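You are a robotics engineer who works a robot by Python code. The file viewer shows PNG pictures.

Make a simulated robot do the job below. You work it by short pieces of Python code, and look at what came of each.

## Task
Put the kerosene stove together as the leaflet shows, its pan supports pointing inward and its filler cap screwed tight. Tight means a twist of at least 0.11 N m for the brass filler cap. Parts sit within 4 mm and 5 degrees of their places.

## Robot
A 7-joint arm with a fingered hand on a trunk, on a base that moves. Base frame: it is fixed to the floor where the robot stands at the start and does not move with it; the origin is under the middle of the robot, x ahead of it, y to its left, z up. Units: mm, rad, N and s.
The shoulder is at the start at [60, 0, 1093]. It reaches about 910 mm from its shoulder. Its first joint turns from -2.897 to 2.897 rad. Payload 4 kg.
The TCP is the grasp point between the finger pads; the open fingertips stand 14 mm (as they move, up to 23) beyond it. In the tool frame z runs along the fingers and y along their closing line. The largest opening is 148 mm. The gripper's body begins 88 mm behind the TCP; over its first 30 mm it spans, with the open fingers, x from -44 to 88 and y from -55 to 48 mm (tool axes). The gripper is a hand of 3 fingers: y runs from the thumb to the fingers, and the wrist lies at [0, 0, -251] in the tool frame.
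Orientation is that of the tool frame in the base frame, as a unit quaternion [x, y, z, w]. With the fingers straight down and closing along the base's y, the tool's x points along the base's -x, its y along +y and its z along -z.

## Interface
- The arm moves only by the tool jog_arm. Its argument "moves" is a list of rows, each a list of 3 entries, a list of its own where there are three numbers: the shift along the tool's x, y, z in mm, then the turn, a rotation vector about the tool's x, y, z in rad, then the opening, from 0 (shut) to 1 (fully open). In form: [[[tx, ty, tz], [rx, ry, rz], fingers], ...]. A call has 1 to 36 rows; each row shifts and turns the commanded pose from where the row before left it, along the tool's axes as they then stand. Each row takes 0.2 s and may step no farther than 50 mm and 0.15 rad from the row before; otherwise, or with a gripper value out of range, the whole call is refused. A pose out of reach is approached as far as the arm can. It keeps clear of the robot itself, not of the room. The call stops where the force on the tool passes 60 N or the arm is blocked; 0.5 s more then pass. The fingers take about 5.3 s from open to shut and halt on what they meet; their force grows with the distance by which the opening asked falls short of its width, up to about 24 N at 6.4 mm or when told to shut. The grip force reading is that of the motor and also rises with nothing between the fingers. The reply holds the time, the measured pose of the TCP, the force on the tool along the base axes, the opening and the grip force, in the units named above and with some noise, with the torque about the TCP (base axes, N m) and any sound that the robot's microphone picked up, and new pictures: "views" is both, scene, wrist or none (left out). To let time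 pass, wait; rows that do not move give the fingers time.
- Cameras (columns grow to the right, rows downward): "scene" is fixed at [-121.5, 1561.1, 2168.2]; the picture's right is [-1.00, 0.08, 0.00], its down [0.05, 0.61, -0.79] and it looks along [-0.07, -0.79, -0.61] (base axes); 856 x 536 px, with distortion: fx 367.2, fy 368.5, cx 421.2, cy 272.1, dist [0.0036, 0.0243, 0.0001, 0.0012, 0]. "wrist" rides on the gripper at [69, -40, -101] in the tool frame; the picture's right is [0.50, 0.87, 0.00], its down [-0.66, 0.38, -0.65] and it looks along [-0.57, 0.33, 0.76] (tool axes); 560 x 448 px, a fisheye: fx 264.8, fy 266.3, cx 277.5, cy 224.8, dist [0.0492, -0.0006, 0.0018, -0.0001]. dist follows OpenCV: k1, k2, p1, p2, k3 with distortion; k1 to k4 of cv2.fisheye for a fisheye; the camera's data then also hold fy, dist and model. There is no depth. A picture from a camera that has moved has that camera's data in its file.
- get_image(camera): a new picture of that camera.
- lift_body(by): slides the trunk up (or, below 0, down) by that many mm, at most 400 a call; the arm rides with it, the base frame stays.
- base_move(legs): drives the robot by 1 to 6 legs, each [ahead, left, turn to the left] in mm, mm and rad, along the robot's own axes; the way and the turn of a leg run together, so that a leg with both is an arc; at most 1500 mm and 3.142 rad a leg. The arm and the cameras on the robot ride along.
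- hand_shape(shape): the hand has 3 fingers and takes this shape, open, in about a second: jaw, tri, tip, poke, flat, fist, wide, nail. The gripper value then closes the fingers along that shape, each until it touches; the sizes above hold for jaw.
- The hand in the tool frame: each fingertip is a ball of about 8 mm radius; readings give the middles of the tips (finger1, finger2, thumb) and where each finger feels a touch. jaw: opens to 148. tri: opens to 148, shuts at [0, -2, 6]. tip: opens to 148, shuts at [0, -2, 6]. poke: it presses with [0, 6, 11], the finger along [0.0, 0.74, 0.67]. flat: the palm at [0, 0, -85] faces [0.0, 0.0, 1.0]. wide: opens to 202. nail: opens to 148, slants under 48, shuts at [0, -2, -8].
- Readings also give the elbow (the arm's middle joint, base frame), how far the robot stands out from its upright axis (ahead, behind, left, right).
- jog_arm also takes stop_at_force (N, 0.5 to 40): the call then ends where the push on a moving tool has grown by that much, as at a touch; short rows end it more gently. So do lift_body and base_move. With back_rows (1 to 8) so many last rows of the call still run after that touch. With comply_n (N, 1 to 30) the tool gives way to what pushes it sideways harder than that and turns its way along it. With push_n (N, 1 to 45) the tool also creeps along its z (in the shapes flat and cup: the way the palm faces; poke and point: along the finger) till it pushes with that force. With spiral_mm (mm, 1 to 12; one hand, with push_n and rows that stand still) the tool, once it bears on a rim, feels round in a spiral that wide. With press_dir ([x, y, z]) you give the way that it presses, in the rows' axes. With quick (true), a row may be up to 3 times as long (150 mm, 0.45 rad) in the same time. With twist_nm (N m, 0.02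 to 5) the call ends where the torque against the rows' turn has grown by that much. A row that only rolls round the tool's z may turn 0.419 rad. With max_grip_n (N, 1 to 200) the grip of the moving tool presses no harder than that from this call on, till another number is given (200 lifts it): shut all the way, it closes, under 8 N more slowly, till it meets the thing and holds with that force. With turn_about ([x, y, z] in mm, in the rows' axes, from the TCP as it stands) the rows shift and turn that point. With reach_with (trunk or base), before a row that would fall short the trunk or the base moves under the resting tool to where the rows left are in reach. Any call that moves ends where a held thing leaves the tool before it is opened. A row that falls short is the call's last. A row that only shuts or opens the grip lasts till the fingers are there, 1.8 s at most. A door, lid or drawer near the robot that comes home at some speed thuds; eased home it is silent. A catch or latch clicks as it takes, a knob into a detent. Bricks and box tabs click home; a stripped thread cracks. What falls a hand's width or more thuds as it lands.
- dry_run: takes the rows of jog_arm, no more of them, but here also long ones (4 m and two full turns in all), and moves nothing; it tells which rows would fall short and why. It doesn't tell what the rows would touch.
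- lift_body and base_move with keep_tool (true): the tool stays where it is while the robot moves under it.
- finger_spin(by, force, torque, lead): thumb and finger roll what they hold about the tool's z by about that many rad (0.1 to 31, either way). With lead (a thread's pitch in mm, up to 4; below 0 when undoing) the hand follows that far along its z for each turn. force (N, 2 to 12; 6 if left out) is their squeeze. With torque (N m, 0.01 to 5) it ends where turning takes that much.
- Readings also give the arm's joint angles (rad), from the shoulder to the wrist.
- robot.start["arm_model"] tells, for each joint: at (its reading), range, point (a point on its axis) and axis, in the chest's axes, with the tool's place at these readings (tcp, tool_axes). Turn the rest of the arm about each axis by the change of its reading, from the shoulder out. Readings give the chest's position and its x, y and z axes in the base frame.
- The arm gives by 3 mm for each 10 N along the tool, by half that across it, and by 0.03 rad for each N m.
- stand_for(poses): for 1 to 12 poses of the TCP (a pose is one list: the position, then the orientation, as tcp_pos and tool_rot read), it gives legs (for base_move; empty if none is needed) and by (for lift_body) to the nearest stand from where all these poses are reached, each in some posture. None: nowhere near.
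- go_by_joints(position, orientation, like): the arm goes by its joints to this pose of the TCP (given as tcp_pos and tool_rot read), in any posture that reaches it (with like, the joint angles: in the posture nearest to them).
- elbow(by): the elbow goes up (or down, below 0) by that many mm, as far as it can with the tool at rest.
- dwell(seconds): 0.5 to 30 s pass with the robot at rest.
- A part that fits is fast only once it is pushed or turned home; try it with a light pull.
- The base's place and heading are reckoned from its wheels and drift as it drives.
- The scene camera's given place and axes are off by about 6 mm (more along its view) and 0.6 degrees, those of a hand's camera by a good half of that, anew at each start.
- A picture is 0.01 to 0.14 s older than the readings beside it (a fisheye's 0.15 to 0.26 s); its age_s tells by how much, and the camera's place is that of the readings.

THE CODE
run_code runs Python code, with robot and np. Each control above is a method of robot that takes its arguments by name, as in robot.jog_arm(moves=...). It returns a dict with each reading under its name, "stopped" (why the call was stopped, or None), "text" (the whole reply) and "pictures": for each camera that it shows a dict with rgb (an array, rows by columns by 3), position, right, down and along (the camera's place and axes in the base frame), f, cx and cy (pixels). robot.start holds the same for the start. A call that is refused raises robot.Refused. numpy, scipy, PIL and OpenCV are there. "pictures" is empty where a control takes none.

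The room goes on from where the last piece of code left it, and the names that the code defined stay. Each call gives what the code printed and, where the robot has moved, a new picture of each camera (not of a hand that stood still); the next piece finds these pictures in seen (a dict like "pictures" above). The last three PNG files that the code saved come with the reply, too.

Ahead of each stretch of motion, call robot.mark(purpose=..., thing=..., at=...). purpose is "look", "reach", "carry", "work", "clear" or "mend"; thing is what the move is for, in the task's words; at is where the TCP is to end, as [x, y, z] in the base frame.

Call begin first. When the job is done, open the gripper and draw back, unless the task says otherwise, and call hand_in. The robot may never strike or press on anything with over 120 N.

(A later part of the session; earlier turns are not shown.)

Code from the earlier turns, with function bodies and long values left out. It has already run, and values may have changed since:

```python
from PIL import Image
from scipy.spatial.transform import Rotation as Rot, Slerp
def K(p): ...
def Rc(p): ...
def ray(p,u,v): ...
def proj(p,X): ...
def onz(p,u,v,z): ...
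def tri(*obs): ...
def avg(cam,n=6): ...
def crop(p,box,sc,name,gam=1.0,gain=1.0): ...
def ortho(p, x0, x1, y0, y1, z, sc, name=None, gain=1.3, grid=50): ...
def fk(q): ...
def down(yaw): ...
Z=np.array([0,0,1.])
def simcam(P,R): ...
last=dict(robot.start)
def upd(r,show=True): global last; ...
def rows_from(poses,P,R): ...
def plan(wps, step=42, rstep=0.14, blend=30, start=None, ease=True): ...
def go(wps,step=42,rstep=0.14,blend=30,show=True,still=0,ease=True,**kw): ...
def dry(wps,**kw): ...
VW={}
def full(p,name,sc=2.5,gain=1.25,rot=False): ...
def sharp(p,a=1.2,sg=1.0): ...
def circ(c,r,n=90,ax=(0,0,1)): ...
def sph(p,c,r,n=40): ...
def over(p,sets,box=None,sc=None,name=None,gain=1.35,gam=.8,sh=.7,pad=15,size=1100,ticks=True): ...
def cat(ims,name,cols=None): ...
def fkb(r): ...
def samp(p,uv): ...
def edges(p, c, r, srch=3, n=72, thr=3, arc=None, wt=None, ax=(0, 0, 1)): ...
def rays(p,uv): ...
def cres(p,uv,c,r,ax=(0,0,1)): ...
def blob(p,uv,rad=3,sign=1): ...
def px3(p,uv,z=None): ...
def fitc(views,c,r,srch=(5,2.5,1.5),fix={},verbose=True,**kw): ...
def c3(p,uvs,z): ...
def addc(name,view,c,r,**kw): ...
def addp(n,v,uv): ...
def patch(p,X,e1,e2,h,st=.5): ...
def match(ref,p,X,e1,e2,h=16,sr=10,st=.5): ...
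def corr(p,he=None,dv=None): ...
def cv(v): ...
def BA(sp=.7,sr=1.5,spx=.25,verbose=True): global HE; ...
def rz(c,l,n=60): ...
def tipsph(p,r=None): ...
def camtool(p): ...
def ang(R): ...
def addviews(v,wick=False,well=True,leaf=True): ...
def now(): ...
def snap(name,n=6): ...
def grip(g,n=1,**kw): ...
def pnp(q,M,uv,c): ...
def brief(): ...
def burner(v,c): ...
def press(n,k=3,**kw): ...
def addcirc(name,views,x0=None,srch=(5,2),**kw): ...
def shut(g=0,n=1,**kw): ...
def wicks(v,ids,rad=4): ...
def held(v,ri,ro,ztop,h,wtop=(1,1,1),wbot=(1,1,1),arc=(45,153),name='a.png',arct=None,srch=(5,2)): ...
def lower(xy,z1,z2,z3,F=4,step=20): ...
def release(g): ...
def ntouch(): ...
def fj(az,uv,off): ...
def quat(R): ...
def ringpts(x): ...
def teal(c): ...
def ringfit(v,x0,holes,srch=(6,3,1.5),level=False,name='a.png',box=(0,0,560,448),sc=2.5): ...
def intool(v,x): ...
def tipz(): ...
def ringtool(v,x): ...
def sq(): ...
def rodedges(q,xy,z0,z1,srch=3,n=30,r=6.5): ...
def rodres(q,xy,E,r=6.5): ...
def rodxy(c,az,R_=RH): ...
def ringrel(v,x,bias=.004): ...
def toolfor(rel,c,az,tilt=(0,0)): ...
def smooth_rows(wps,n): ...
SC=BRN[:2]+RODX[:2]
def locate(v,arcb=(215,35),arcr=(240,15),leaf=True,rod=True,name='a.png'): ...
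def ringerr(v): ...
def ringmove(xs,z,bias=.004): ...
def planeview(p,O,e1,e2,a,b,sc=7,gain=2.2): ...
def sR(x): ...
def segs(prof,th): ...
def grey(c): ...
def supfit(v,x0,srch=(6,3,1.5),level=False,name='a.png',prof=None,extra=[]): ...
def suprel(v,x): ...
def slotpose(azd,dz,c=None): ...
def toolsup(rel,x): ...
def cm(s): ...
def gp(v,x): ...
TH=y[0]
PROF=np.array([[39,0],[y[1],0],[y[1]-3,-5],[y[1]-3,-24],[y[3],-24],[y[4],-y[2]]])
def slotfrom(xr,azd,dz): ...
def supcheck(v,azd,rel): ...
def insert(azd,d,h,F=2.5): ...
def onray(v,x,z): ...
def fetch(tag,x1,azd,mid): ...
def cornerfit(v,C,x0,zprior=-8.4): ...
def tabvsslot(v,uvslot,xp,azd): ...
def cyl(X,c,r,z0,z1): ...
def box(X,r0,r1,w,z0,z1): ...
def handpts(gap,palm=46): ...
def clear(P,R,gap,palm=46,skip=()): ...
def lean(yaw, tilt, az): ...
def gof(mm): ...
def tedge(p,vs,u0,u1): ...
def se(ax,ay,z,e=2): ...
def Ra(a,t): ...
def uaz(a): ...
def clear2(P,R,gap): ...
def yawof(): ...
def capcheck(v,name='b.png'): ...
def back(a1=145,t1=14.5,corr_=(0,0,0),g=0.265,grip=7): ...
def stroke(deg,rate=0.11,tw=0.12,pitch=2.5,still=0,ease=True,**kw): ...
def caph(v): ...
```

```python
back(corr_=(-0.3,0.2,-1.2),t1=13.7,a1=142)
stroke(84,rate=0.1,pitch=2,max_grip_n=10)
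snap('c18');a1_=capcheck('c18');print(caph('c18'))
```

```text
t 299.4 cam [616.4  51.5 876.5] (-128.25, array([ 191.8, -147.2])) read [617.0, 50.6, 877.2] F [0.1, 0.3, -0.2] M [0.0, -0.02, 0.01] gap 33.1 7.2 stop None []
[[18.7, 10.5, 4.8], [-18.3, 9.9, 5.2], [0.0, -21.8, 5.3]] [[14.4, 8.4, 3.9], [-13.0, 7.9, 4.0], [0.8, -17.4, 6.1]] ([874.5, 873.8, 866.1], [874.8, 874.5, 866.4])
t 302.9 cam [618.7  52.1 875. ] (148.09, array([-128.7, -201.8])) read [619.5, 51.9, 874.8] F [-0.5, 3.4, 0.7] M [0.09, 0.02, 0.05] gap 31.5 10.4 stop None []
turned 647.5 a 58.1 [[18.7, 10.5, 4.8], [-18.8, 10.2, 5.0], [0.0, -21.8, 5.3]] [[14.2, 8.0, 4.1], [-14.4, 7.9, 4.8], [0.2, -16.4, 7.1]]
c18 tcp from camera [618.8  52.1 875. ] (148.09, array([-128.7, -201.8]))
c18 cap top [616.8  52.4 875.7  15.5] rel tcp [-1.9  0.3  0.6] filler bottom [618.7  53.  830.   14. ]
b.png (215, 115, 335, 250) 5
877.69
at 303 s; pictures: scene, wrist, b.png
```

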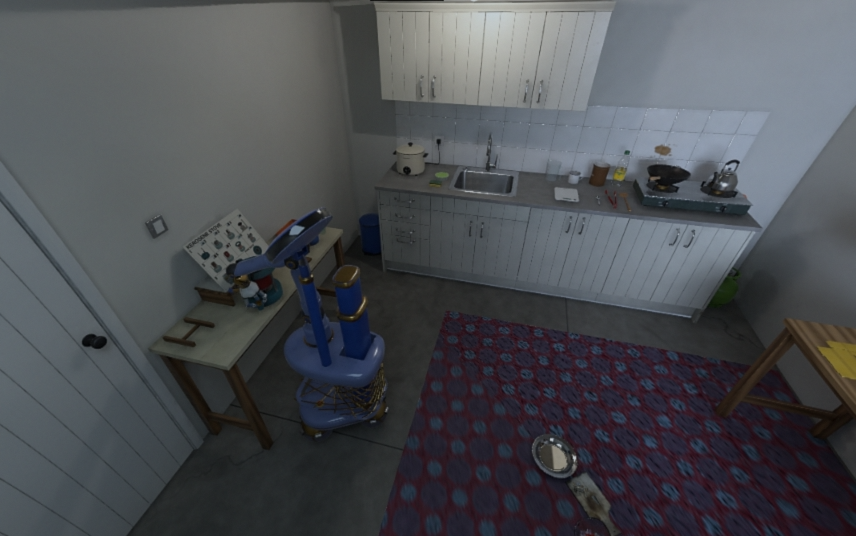

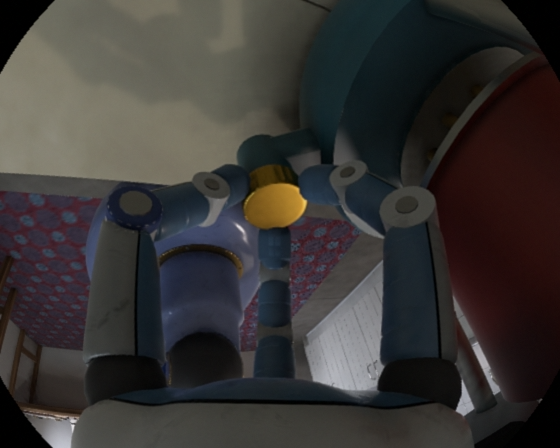

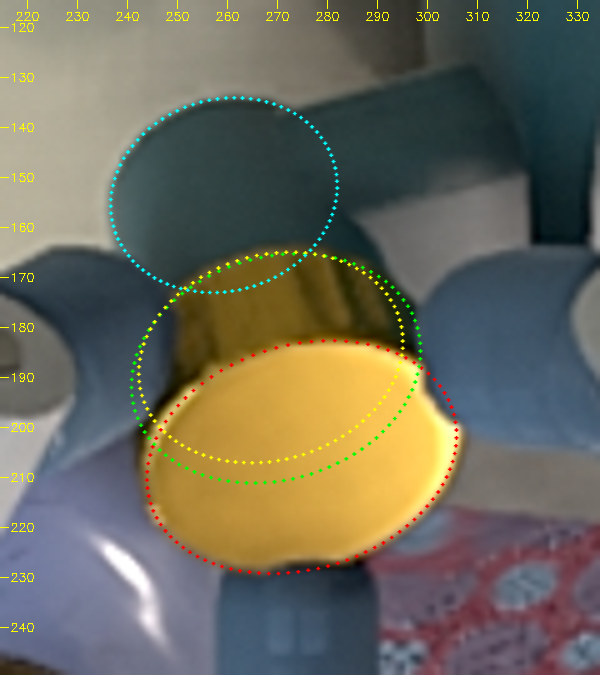

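```python
back(corr_=(0,0.4,-0.2),t1=13.6,a1=142)
stroke(84,rate=0.08,pitch=2,max_grip_n=12)
snap('c19');a1_=capcheck('c19');print(caph('c19'))
```

```text
t 307.5 cam [616.6  51.7 874.8] (-127.83, array([ 187.2, -148.5])) read [617.2, 52.0, 875.0] F [-0.1, -0.1, -0.7] M [0.04, 0.0, 0.01] gap 27.3 7.1 stop None []
[[19.4, 11.2, 6.3], [-19.0, 10.7, 7.4], [-0.2, -22.0, 6.5]] [[14.4, 8.8, 5.9], [-13.9, 7.8, 6.1], [0.7, -15.8, 6.8]] ([871.3, 870.2, 863.2], [871.1, 870.8, 864.4])
t 311.6 cam [617.4  53.6 875.1] (163.04, array([ -73.3, -224.6])) read [618.0, 52.4, 875.7] F [0.7, 0.7, -0.1] M [0.03, -0.01, 0.12] gap 28.1 12.0 stop stopped in row 17: the torque grew by the amount asked; the commanded pose is now the measured one []
turned 716.7 a 73.0 [[19.5, 10.4, 6.2], [-17.9, 10.6, 6.2], [-0.2, -22.0, 6.5]] [[14.9, 8.3, 5.4], [-12.8, 7.1, 5.0], [-0.2, -16.2, 7.6]]
c19 tcp from camera [617.4  53.6 875.1] (163.04, array([ -73.3, -224.6]))
c19 cap top [614.8  52.  875.4  15.5] rel tcp [-2.7 -1.6  0.3] filler bottom [616.9  53.3 830.   14. ]
b.png (215, 115, 335, 250) 5
877.87
at 312 s; pictures: scene, wrist, b.png
```

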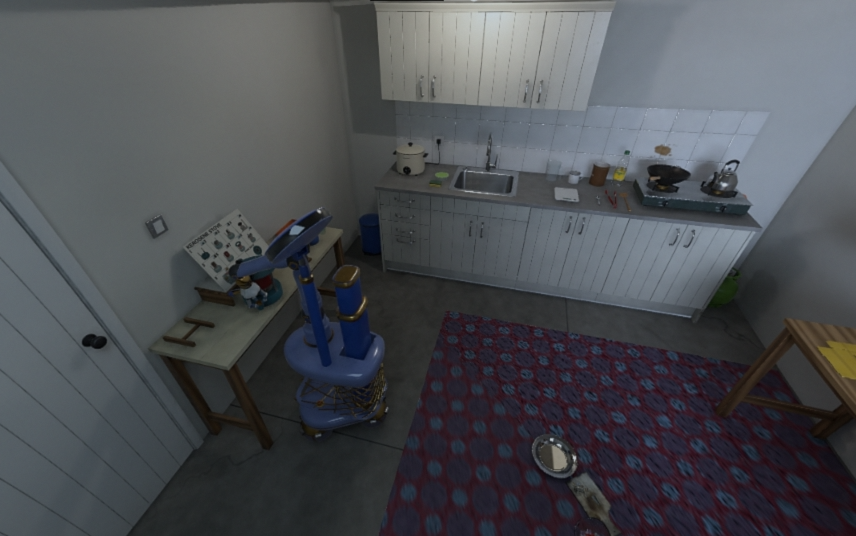

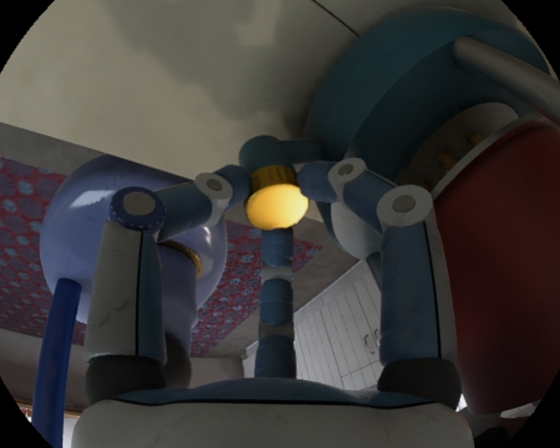

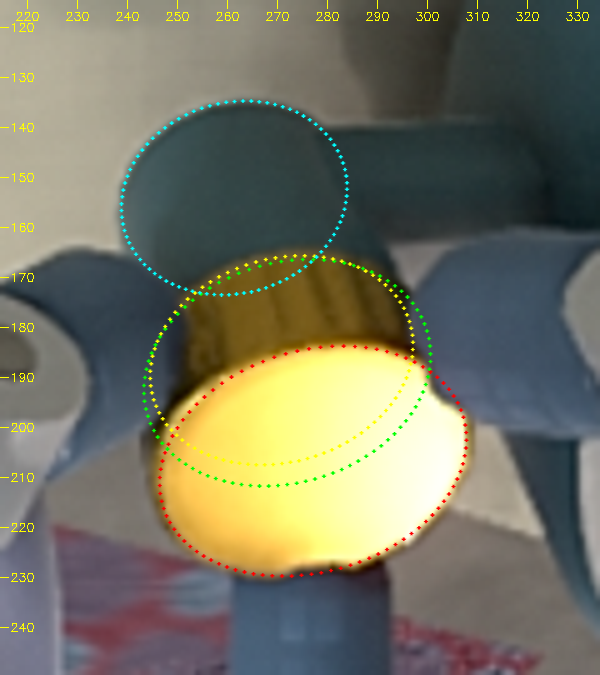

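```python
stroke(12,rate=0.02,tw=0.08,pitch=2,ease=False,still=2,max_grip_n=15)
print(last['text'])
snap('c20');a1_=capcheck('c20');print(caph('c20'))
```

```text
t 316.3 cam [618.4  54.9 874.6] (151.17, array([-115.4, -205.1])) read [619.0, 53.4, 874.8] F [-0.38, 3.76, -0.21] M [0.13, 0.05, 0.18] gap 27.8 15.2 stop None []
turned 728.5 a 61.2 [[20.5, 10.9, 6.5], [-16.4, 10.6, 6.1], [0.1, -19.3, 4.7]] [[14.4, 8.9, 4.7], [-13.4, 7.7, 4.4], [1.1, -14.6, 6.0]]
t: 316.3
tcp_pos: [619.0, 53.4, 874.8]
tool_rot: [0.962, -0.247, -0.032, 0.114]
force: [-0.2, 3.6, 0.2]
mean force: [-0.38, 3.76, -0.21]
ft_torque: [0.13, 0.05, 0.18]
finger_gap: 27.8
grip_force: 15.2
shape: jaw
fingertips: [[20.5, 10.9, 6.5], [-16.4, 10.6, 6.1], [0.1, -19.3, 4.7]]
touch: [[14.4, 8.9, 4.7], [-13.4, 7.7, 4.4], [1.1, -14.6, 6.0]]
joint angles: [0.162, -0.051, 0.321, 2.019, -0.218, 1.26, 1.974]
elbow: [338.9, 162.5, 1211.3]
joints allow a turn about the tool's z of: [1.047, -4.887]
trunk travel left (down, up): [-308.0, 282.0]
robot x, y, heading: [267.0, 180.8, -0.327]
stands out: [482.0, 346.0, 321.0, 294.0]
chest position: [263.1, 178.7, 873.5]
chest axes: [[0.9452, -0.3265, 0.0], [0.3265, 0.9452, -0.0003], [0.0001, 0.0003, 1.0]]
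c20 tcp from camera [618.4  54.9 874.6] (151.17, array([-115.4, -205.1]))
c20 cap top [615.8  52.8 875.2  15.5] rel tcp [-2.6 -2.1  0.7] filler bottom [618.2  53.7 830.   14. ]
b.png (215, 115, 335, 250) 5
877.83
at 316 s; pictures: scene, wrist, b.png
```

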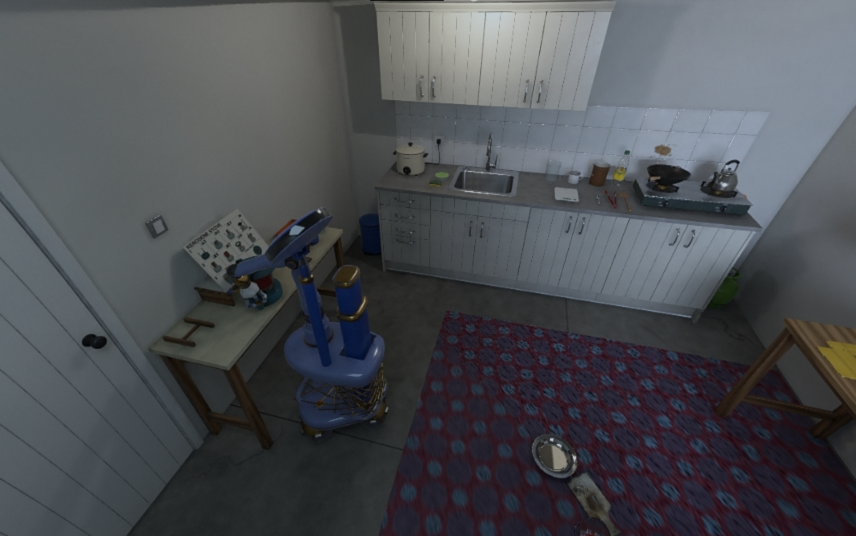

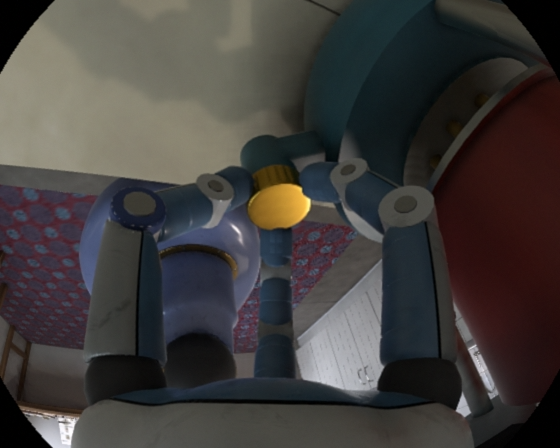

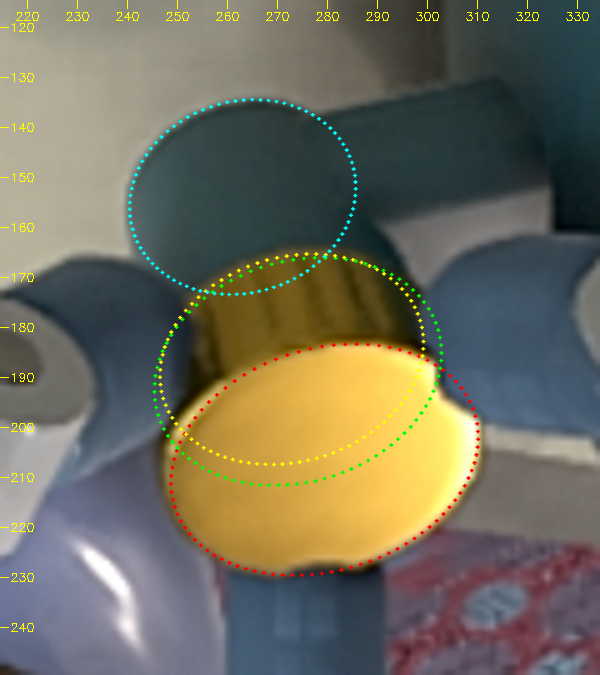

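```python
r=robot.get_image(camera='wrist');print(r.keys())
for i in range(3):
    r=robot.get_image(camera='wrist') if 'ft_torque' in r and 'wrist' in r['pictures'] else robot.dwell(seconds=0.5)
    print(r['t'],r['ft_torque'],r['force'],r.get('touch'))
Image.fromarray(np.hstack([np.array(crop(sharp(VW[v],.7),(240,155,312,200),9,'/tmp/x.bmp',gain=2.4)) for v in ('c19','c20')])).save('b.png')
```

```text
dict_keys(['stopped', 'text', 'taken', 'pictures'])
316.8 [0.1, 0.01, 0.16] [-0.7, 3.1, 0.1] [[15.2, 9.2, 4.7], [-13.4, 7.7, 5.6], [0.9, -15.1, 6.1]]
317.3 [0.11, -0.01, 0.2] [-0.2, 3.3, 0.6] [[15.0, 8.5, 4.4], [-12.5, 7.7, 4.7], [1.0, -14.6, 6.3]]
317.8 [0.15, -0.01, 0.15] [-0.4, 3.3, -0.7] [[14.8, 9.3, 5.9], [-12.7, 7.5, 5.1], [0.1, -15.2, 5.5]]
at 318 s; pictures: scene, wrist, b.png
```

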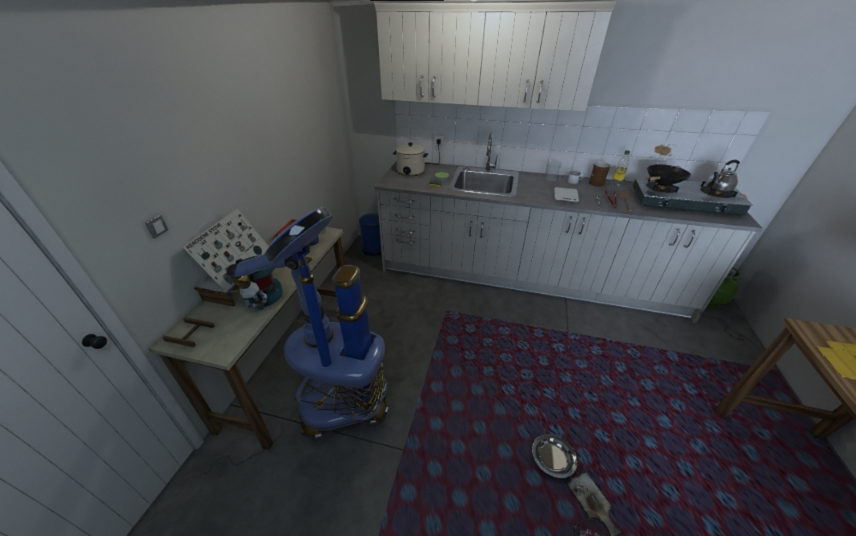

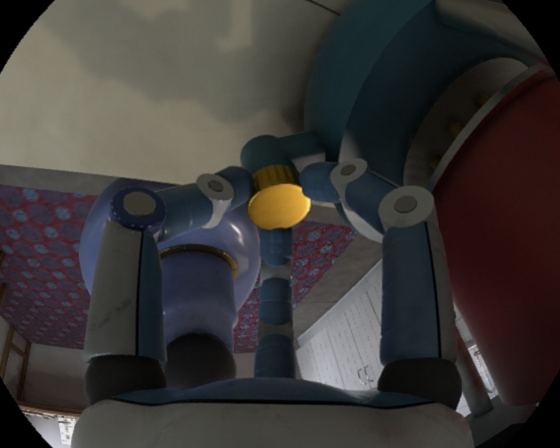

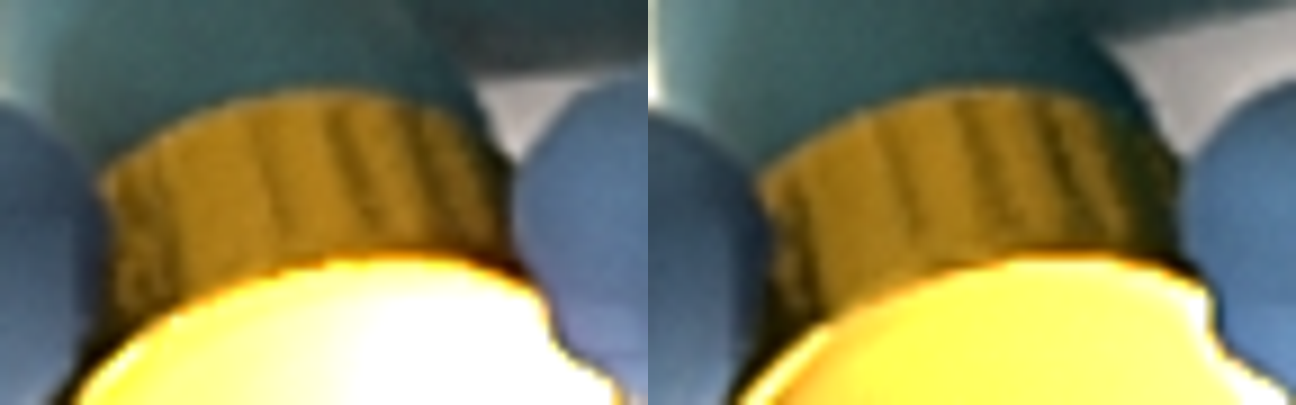

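```python
P,R=now();S0=np.r_[np.array(SC)[:2],0]
PF=S0+185*uaz(112)+1095*Z
wps=[(P+10*uaz(85)+15*Z,R,0.32),(P+60*uaz(100)+45*Z,lean(165,12,85),0.38),(S0+225*uaz(108)+1010*Z,lean(-140,6,110),0.5),(PF,lean(-102,6,112),0.62)]
st=(P,R,.31)
for w in wps:
    for u in (.33,.67,1):
        Rr=Slerp([0,1],Rot.from_matrix([st[1],w[1]]))(u).as_matrix();Pp=st[0]*(1-u)+w[0]*u
        print(Pp.round(0),clear2(Pp,Rr,148*(st[2]*(1-u)+w[2]*u))[:2])
    st=w
dry(wps,step=32,blend=15)
```

```text
[619.  58. 879.] [(10.2, 'corner30', 'ring'), (12.4, 'f1', 'tank')]
[619.  61. 885.] [(12.5, 'corner30', 'ring'), (18.4, 'f1', 'tank')]
[619.  65. 889.] [(14.7, 'corner30', 'ring'), (17.8, 'f1', 'ring')]
[616.  81. 899.] [(27.0, 'f1', 'ring'), (30.0, 'corner30', 'ring')]
[612.  98. 910.] [(37.8, 'f1', 'ring'), (47.7, 'corner30', 'ring')]
[608. 114. 919.] [(48.9, 'f1', 'ring'), (60.3, 'f1', 'sup')]
[597. 119. 949.] [(60.6, 'f1', 'ring'), (70.4, 'f1', 'sup')]
[586. 125. 980.] [(69.7, 'f2', 'ring'), (80.9, 'f1', 'ring')]
[ 575.  130. 1010.] [(67.1, 'f2', 'ring'), (77.0, 'f2', 'sup')]
[ 575.  116. 1038.] [(56.7, 'f2', 'ring'), (60.4, 'f2', 'sup')]
[ 575.  102. 1067.] [(52.6, 'f2', 'sup'), (62.3, 'f2', 'ring')]
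[ 575.   88. 1095.] [(63.1, 'f2', 'sup'), (82.5, 'f2', 'ring')]
16 every row is in reach
fingertips at the last pose, as now bent (base frame): [[591.0, 102.0, 1089.0], [583.0, 67.0, 1092.0], [557.0, 90.0, 1090.0]]
at 318 s; pictures: scene, wrist
```

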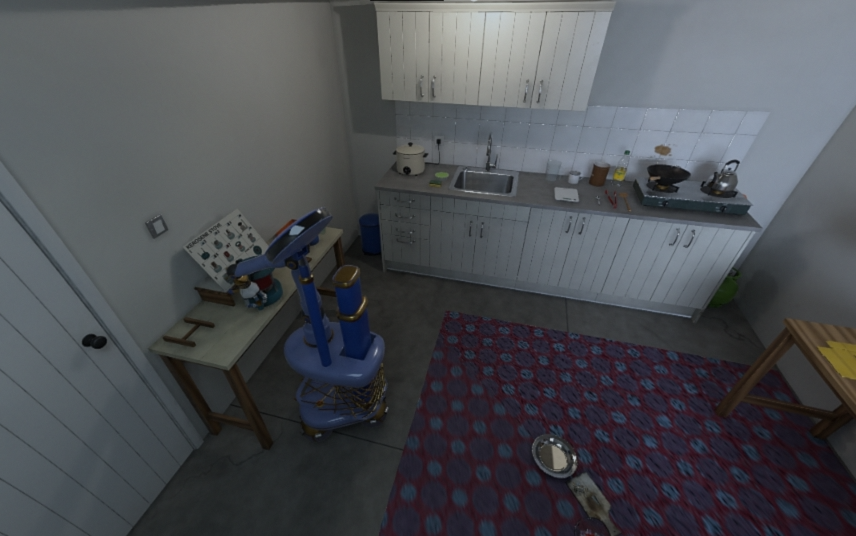

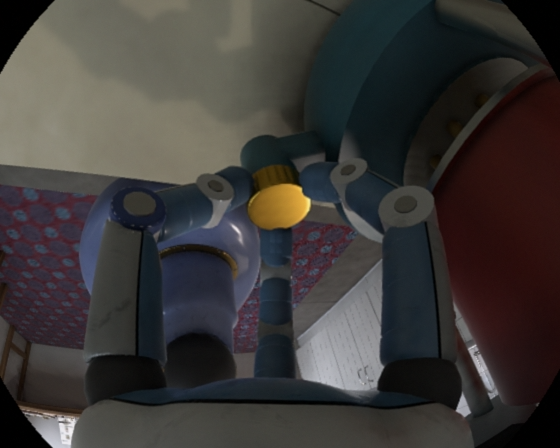

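```python
robot.mark(purpose='clear',thing='brass filler cap',at=PF.tolist())
release(0.31)
P,R=now();wps[0]=(P+7*uaz(85)+18*Z,R,0.32)
go(wps,step=28,blend=10,show=False,still=1);brief()
snap('fin',10);p=cv('fin')
full(p,'a.png')
over(p,[circ([SC[0],SC[1],1007],112.5,12),circ([617.6,52,877],15.5,8)],name='b.png',gain=1.7)
```

```text
t 319.0 cam [618.1  52.5 873.6] (150.95, array([-116.8, -206.3])) read [619.0, 52.6, 874.9] F [-0.29, 1.98, -0.29] M [-0.02, -0.01, 0.01] gap 45.1 0.0 stop None []
t 322.8 cam [ 575.8   88.9 1095.6] (-101.84, array([  35.1, -100. ])) read [576.8, 87.6, 1097.0] F [0.6, 0.7, 0.6] M [0.01, -0.05, -0.03] gap 90.3 0.3 stop None []
fin tcp from camera [ 575.8   88.8 1095.6] (-101.84, array([  35.1, -100. ]))
b.png (179, 88, 391, 320) 4
at 323 s; pictures: scene, wrist, a.png, b.png
```

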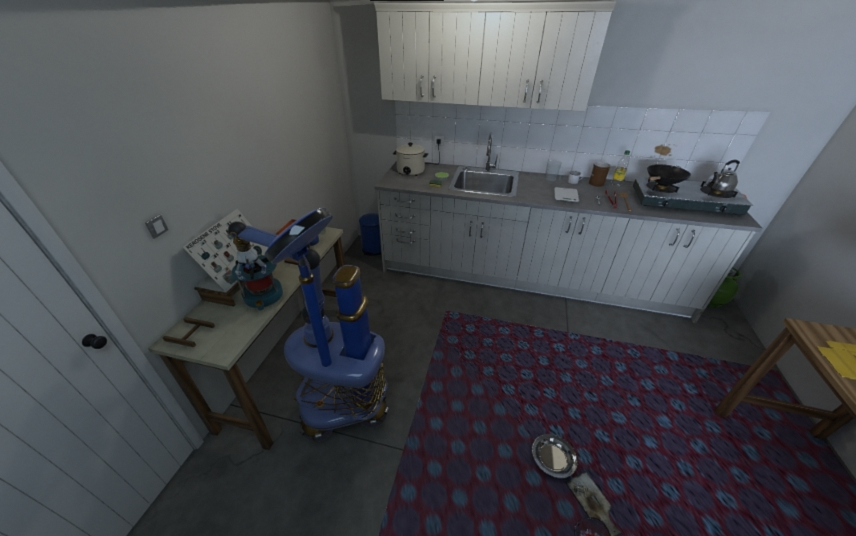

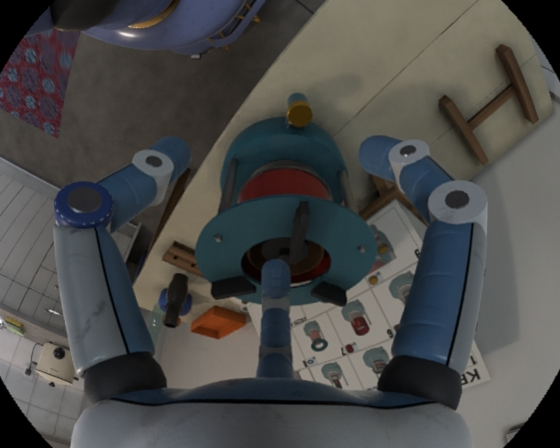

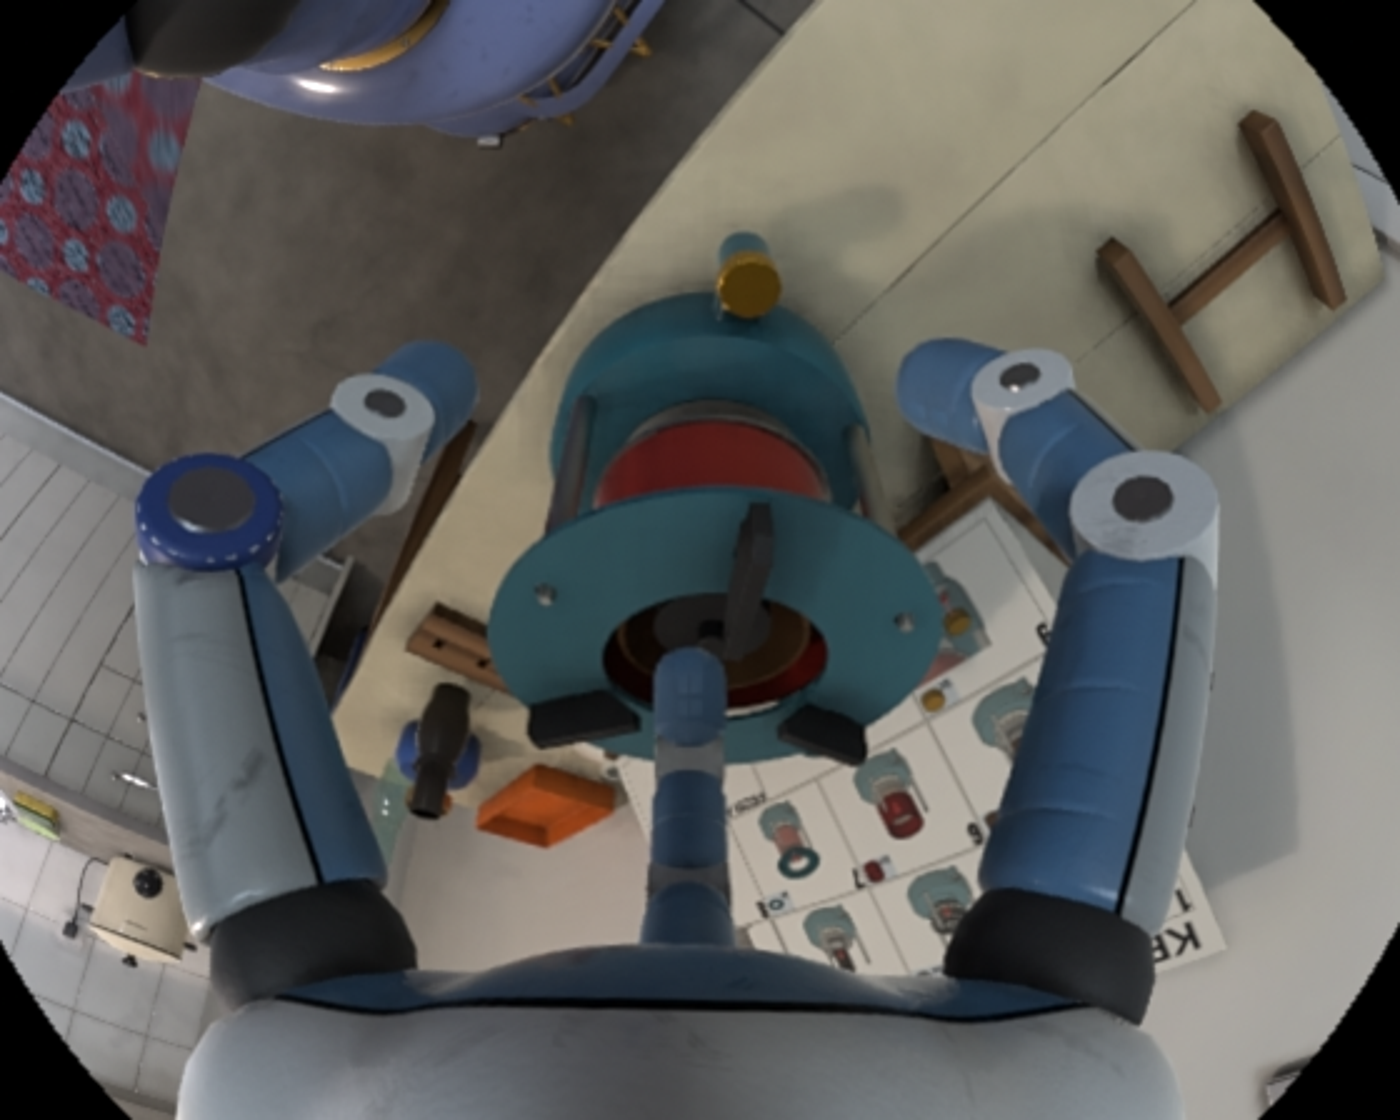

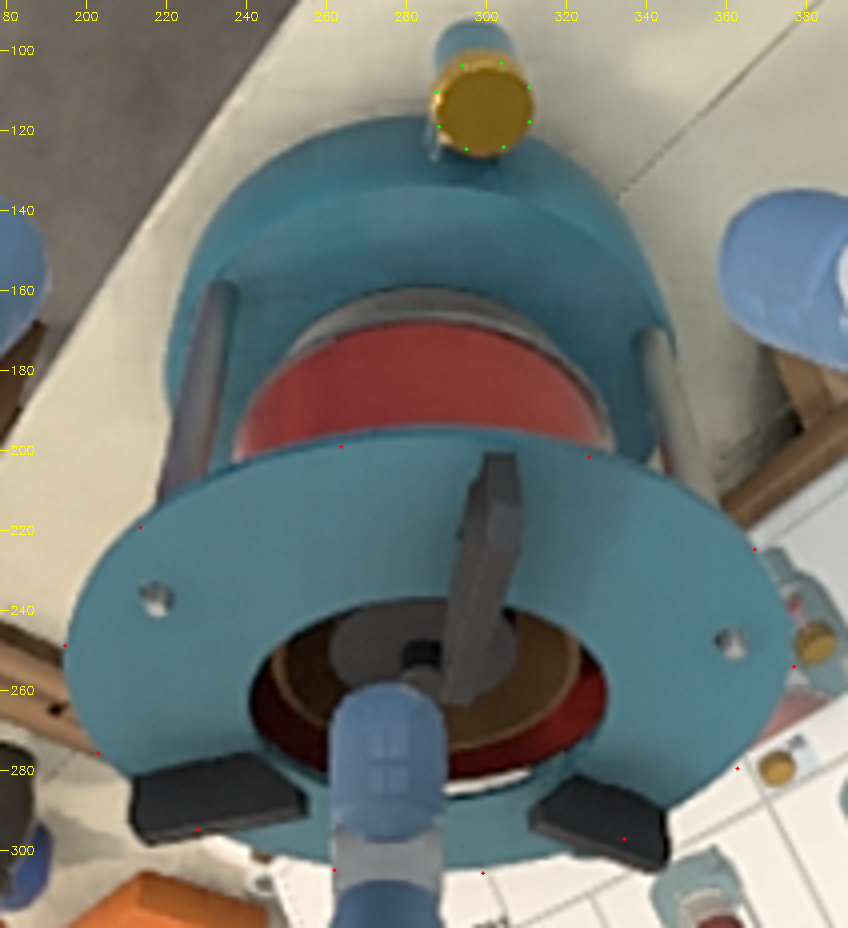

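```python
xr=ringfit('fin',[644,-83,1007,0,0,40.4],[0,1],srch=(4,2.5,1.5),name=None)
xr=ringfit('fin',[644,-83,1007,0,0,40.4],[0,1],srch=(4,2.5,1.5),level=True,name=None)
p=cv('fin');sets=[]
for azd in (xr[5]-60,xr[5]+60,xr[5]+180):
    x_=slotfrom(xr,azd,0);Rr=sR(x_);cam=Rr.T@(p['position']-x_[:3]);V=[]
    for a,b,n1,n2 in segs(PROF,TH):
        if n1@(cam-a)>0 or n2@(cam-a)>0:
            L=np.linalg.norm(b-a);V+=[a+(b-a)*t for t in np.linspace(0,1,max(2,int(L/3)))]
    sets.append(x_[:3]+np.array(V)@Rr.T)
over(p,sets,box=(195,185,380,320),sc=7,name='b.png',gain=2.0)
s=avg('scene',16)
Image.fromarray(np.hstack([np.array(crop(sharp(q,.7),(145,195,350,375),4,'/tmp/x.bmp',gain=1.7)) for q in (robot.start['pictures']['scene'],s)])).save('a.png')
```

```text
fin ring [ 643.51  -83.71 1005.95    6.59    3.48   40.77] [('o', 46), ('ob', 19), ('i', 47), (0, 12), (1, 12)] med 0.16
fin ring [ 643.61  -84.1  1005.94    0.      0.01   40.9 ] [('o', 47), ('ob', 19), ('i', 47), (0, 12), (1, 12)] med 0.2
b.png (195, 185, 380, 320) 7
at 323 s; pictures: b.png, a.png
```

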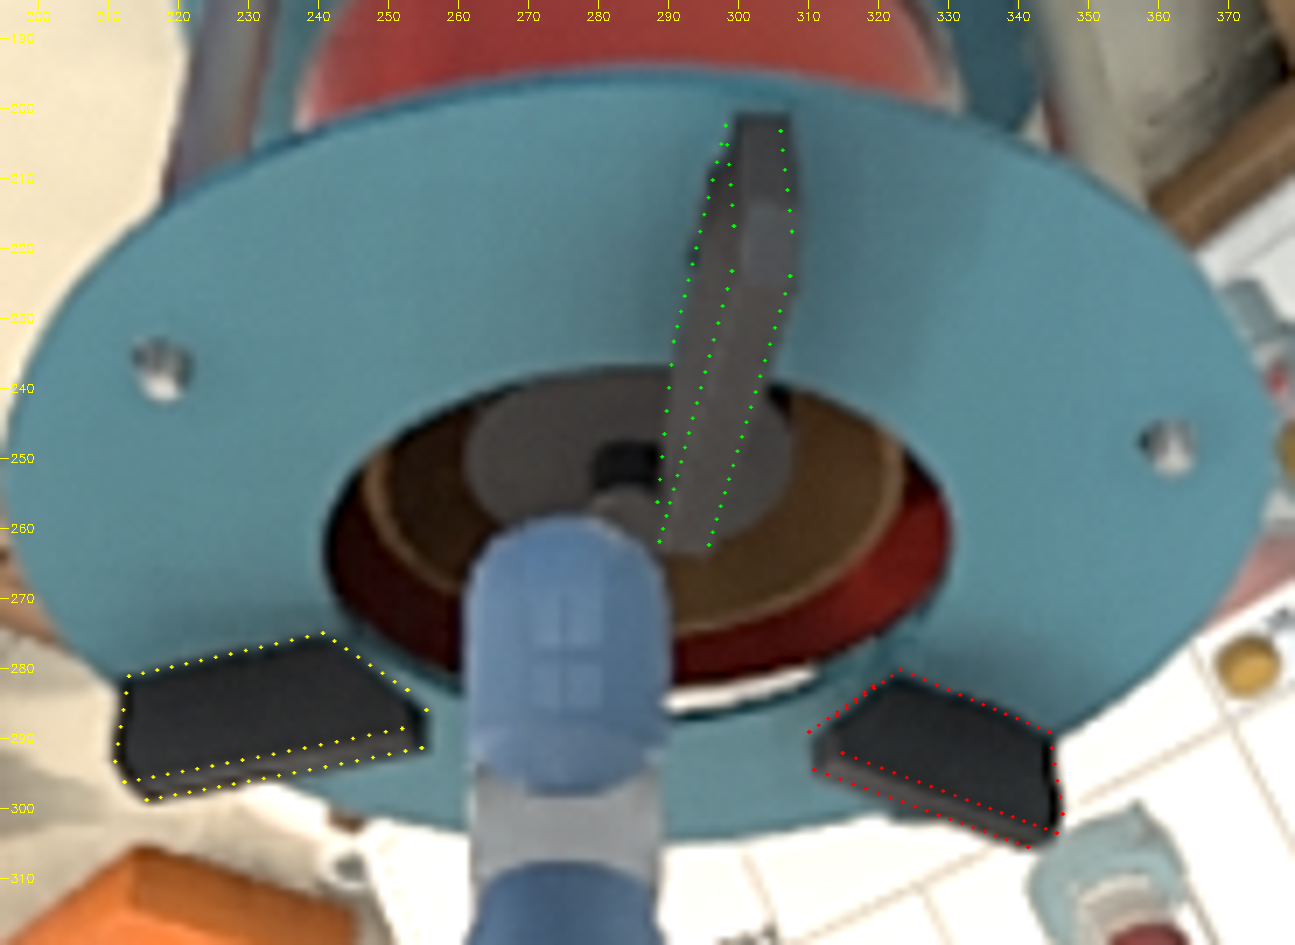

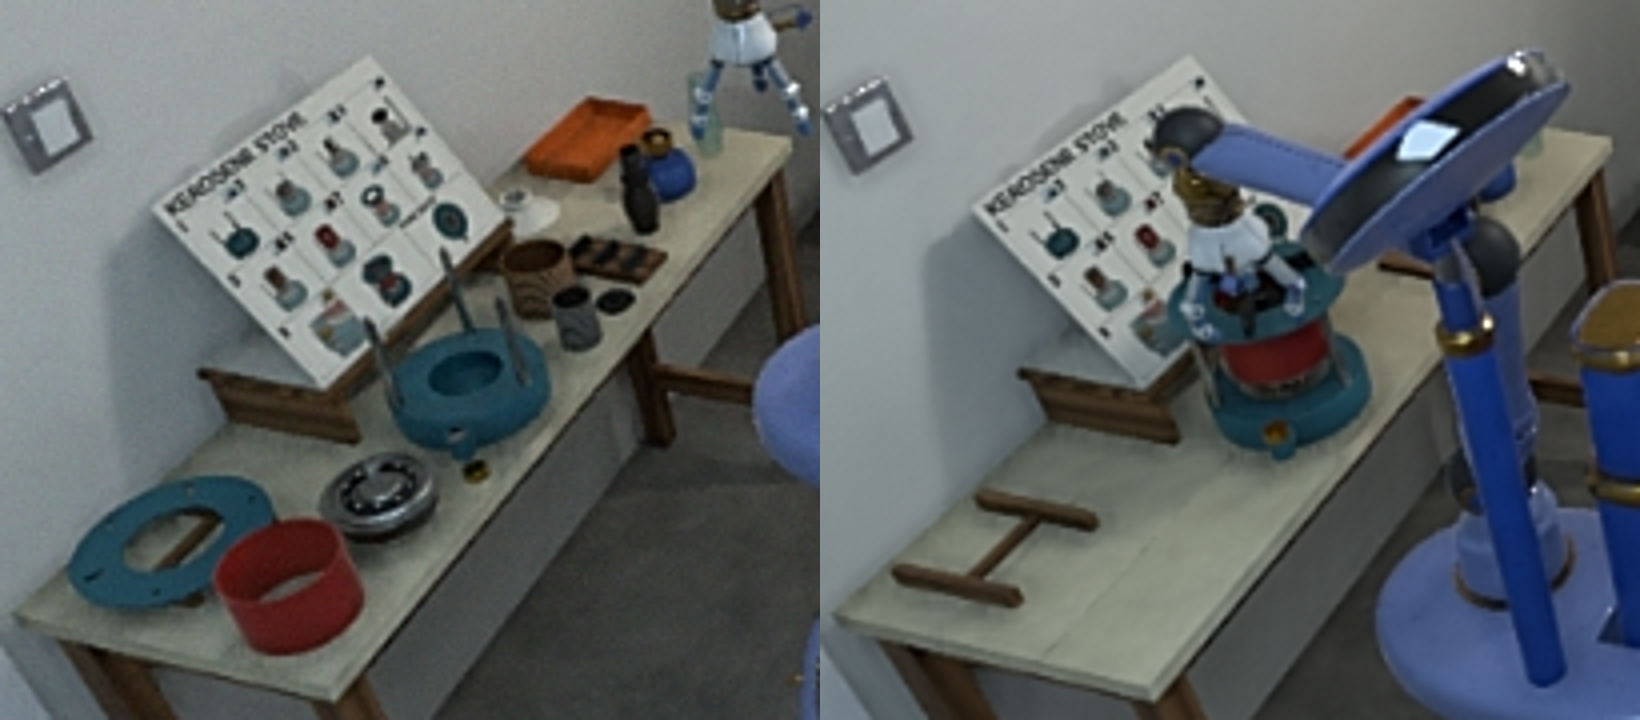

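Request:
hand_in()

```text
Handed in.
```

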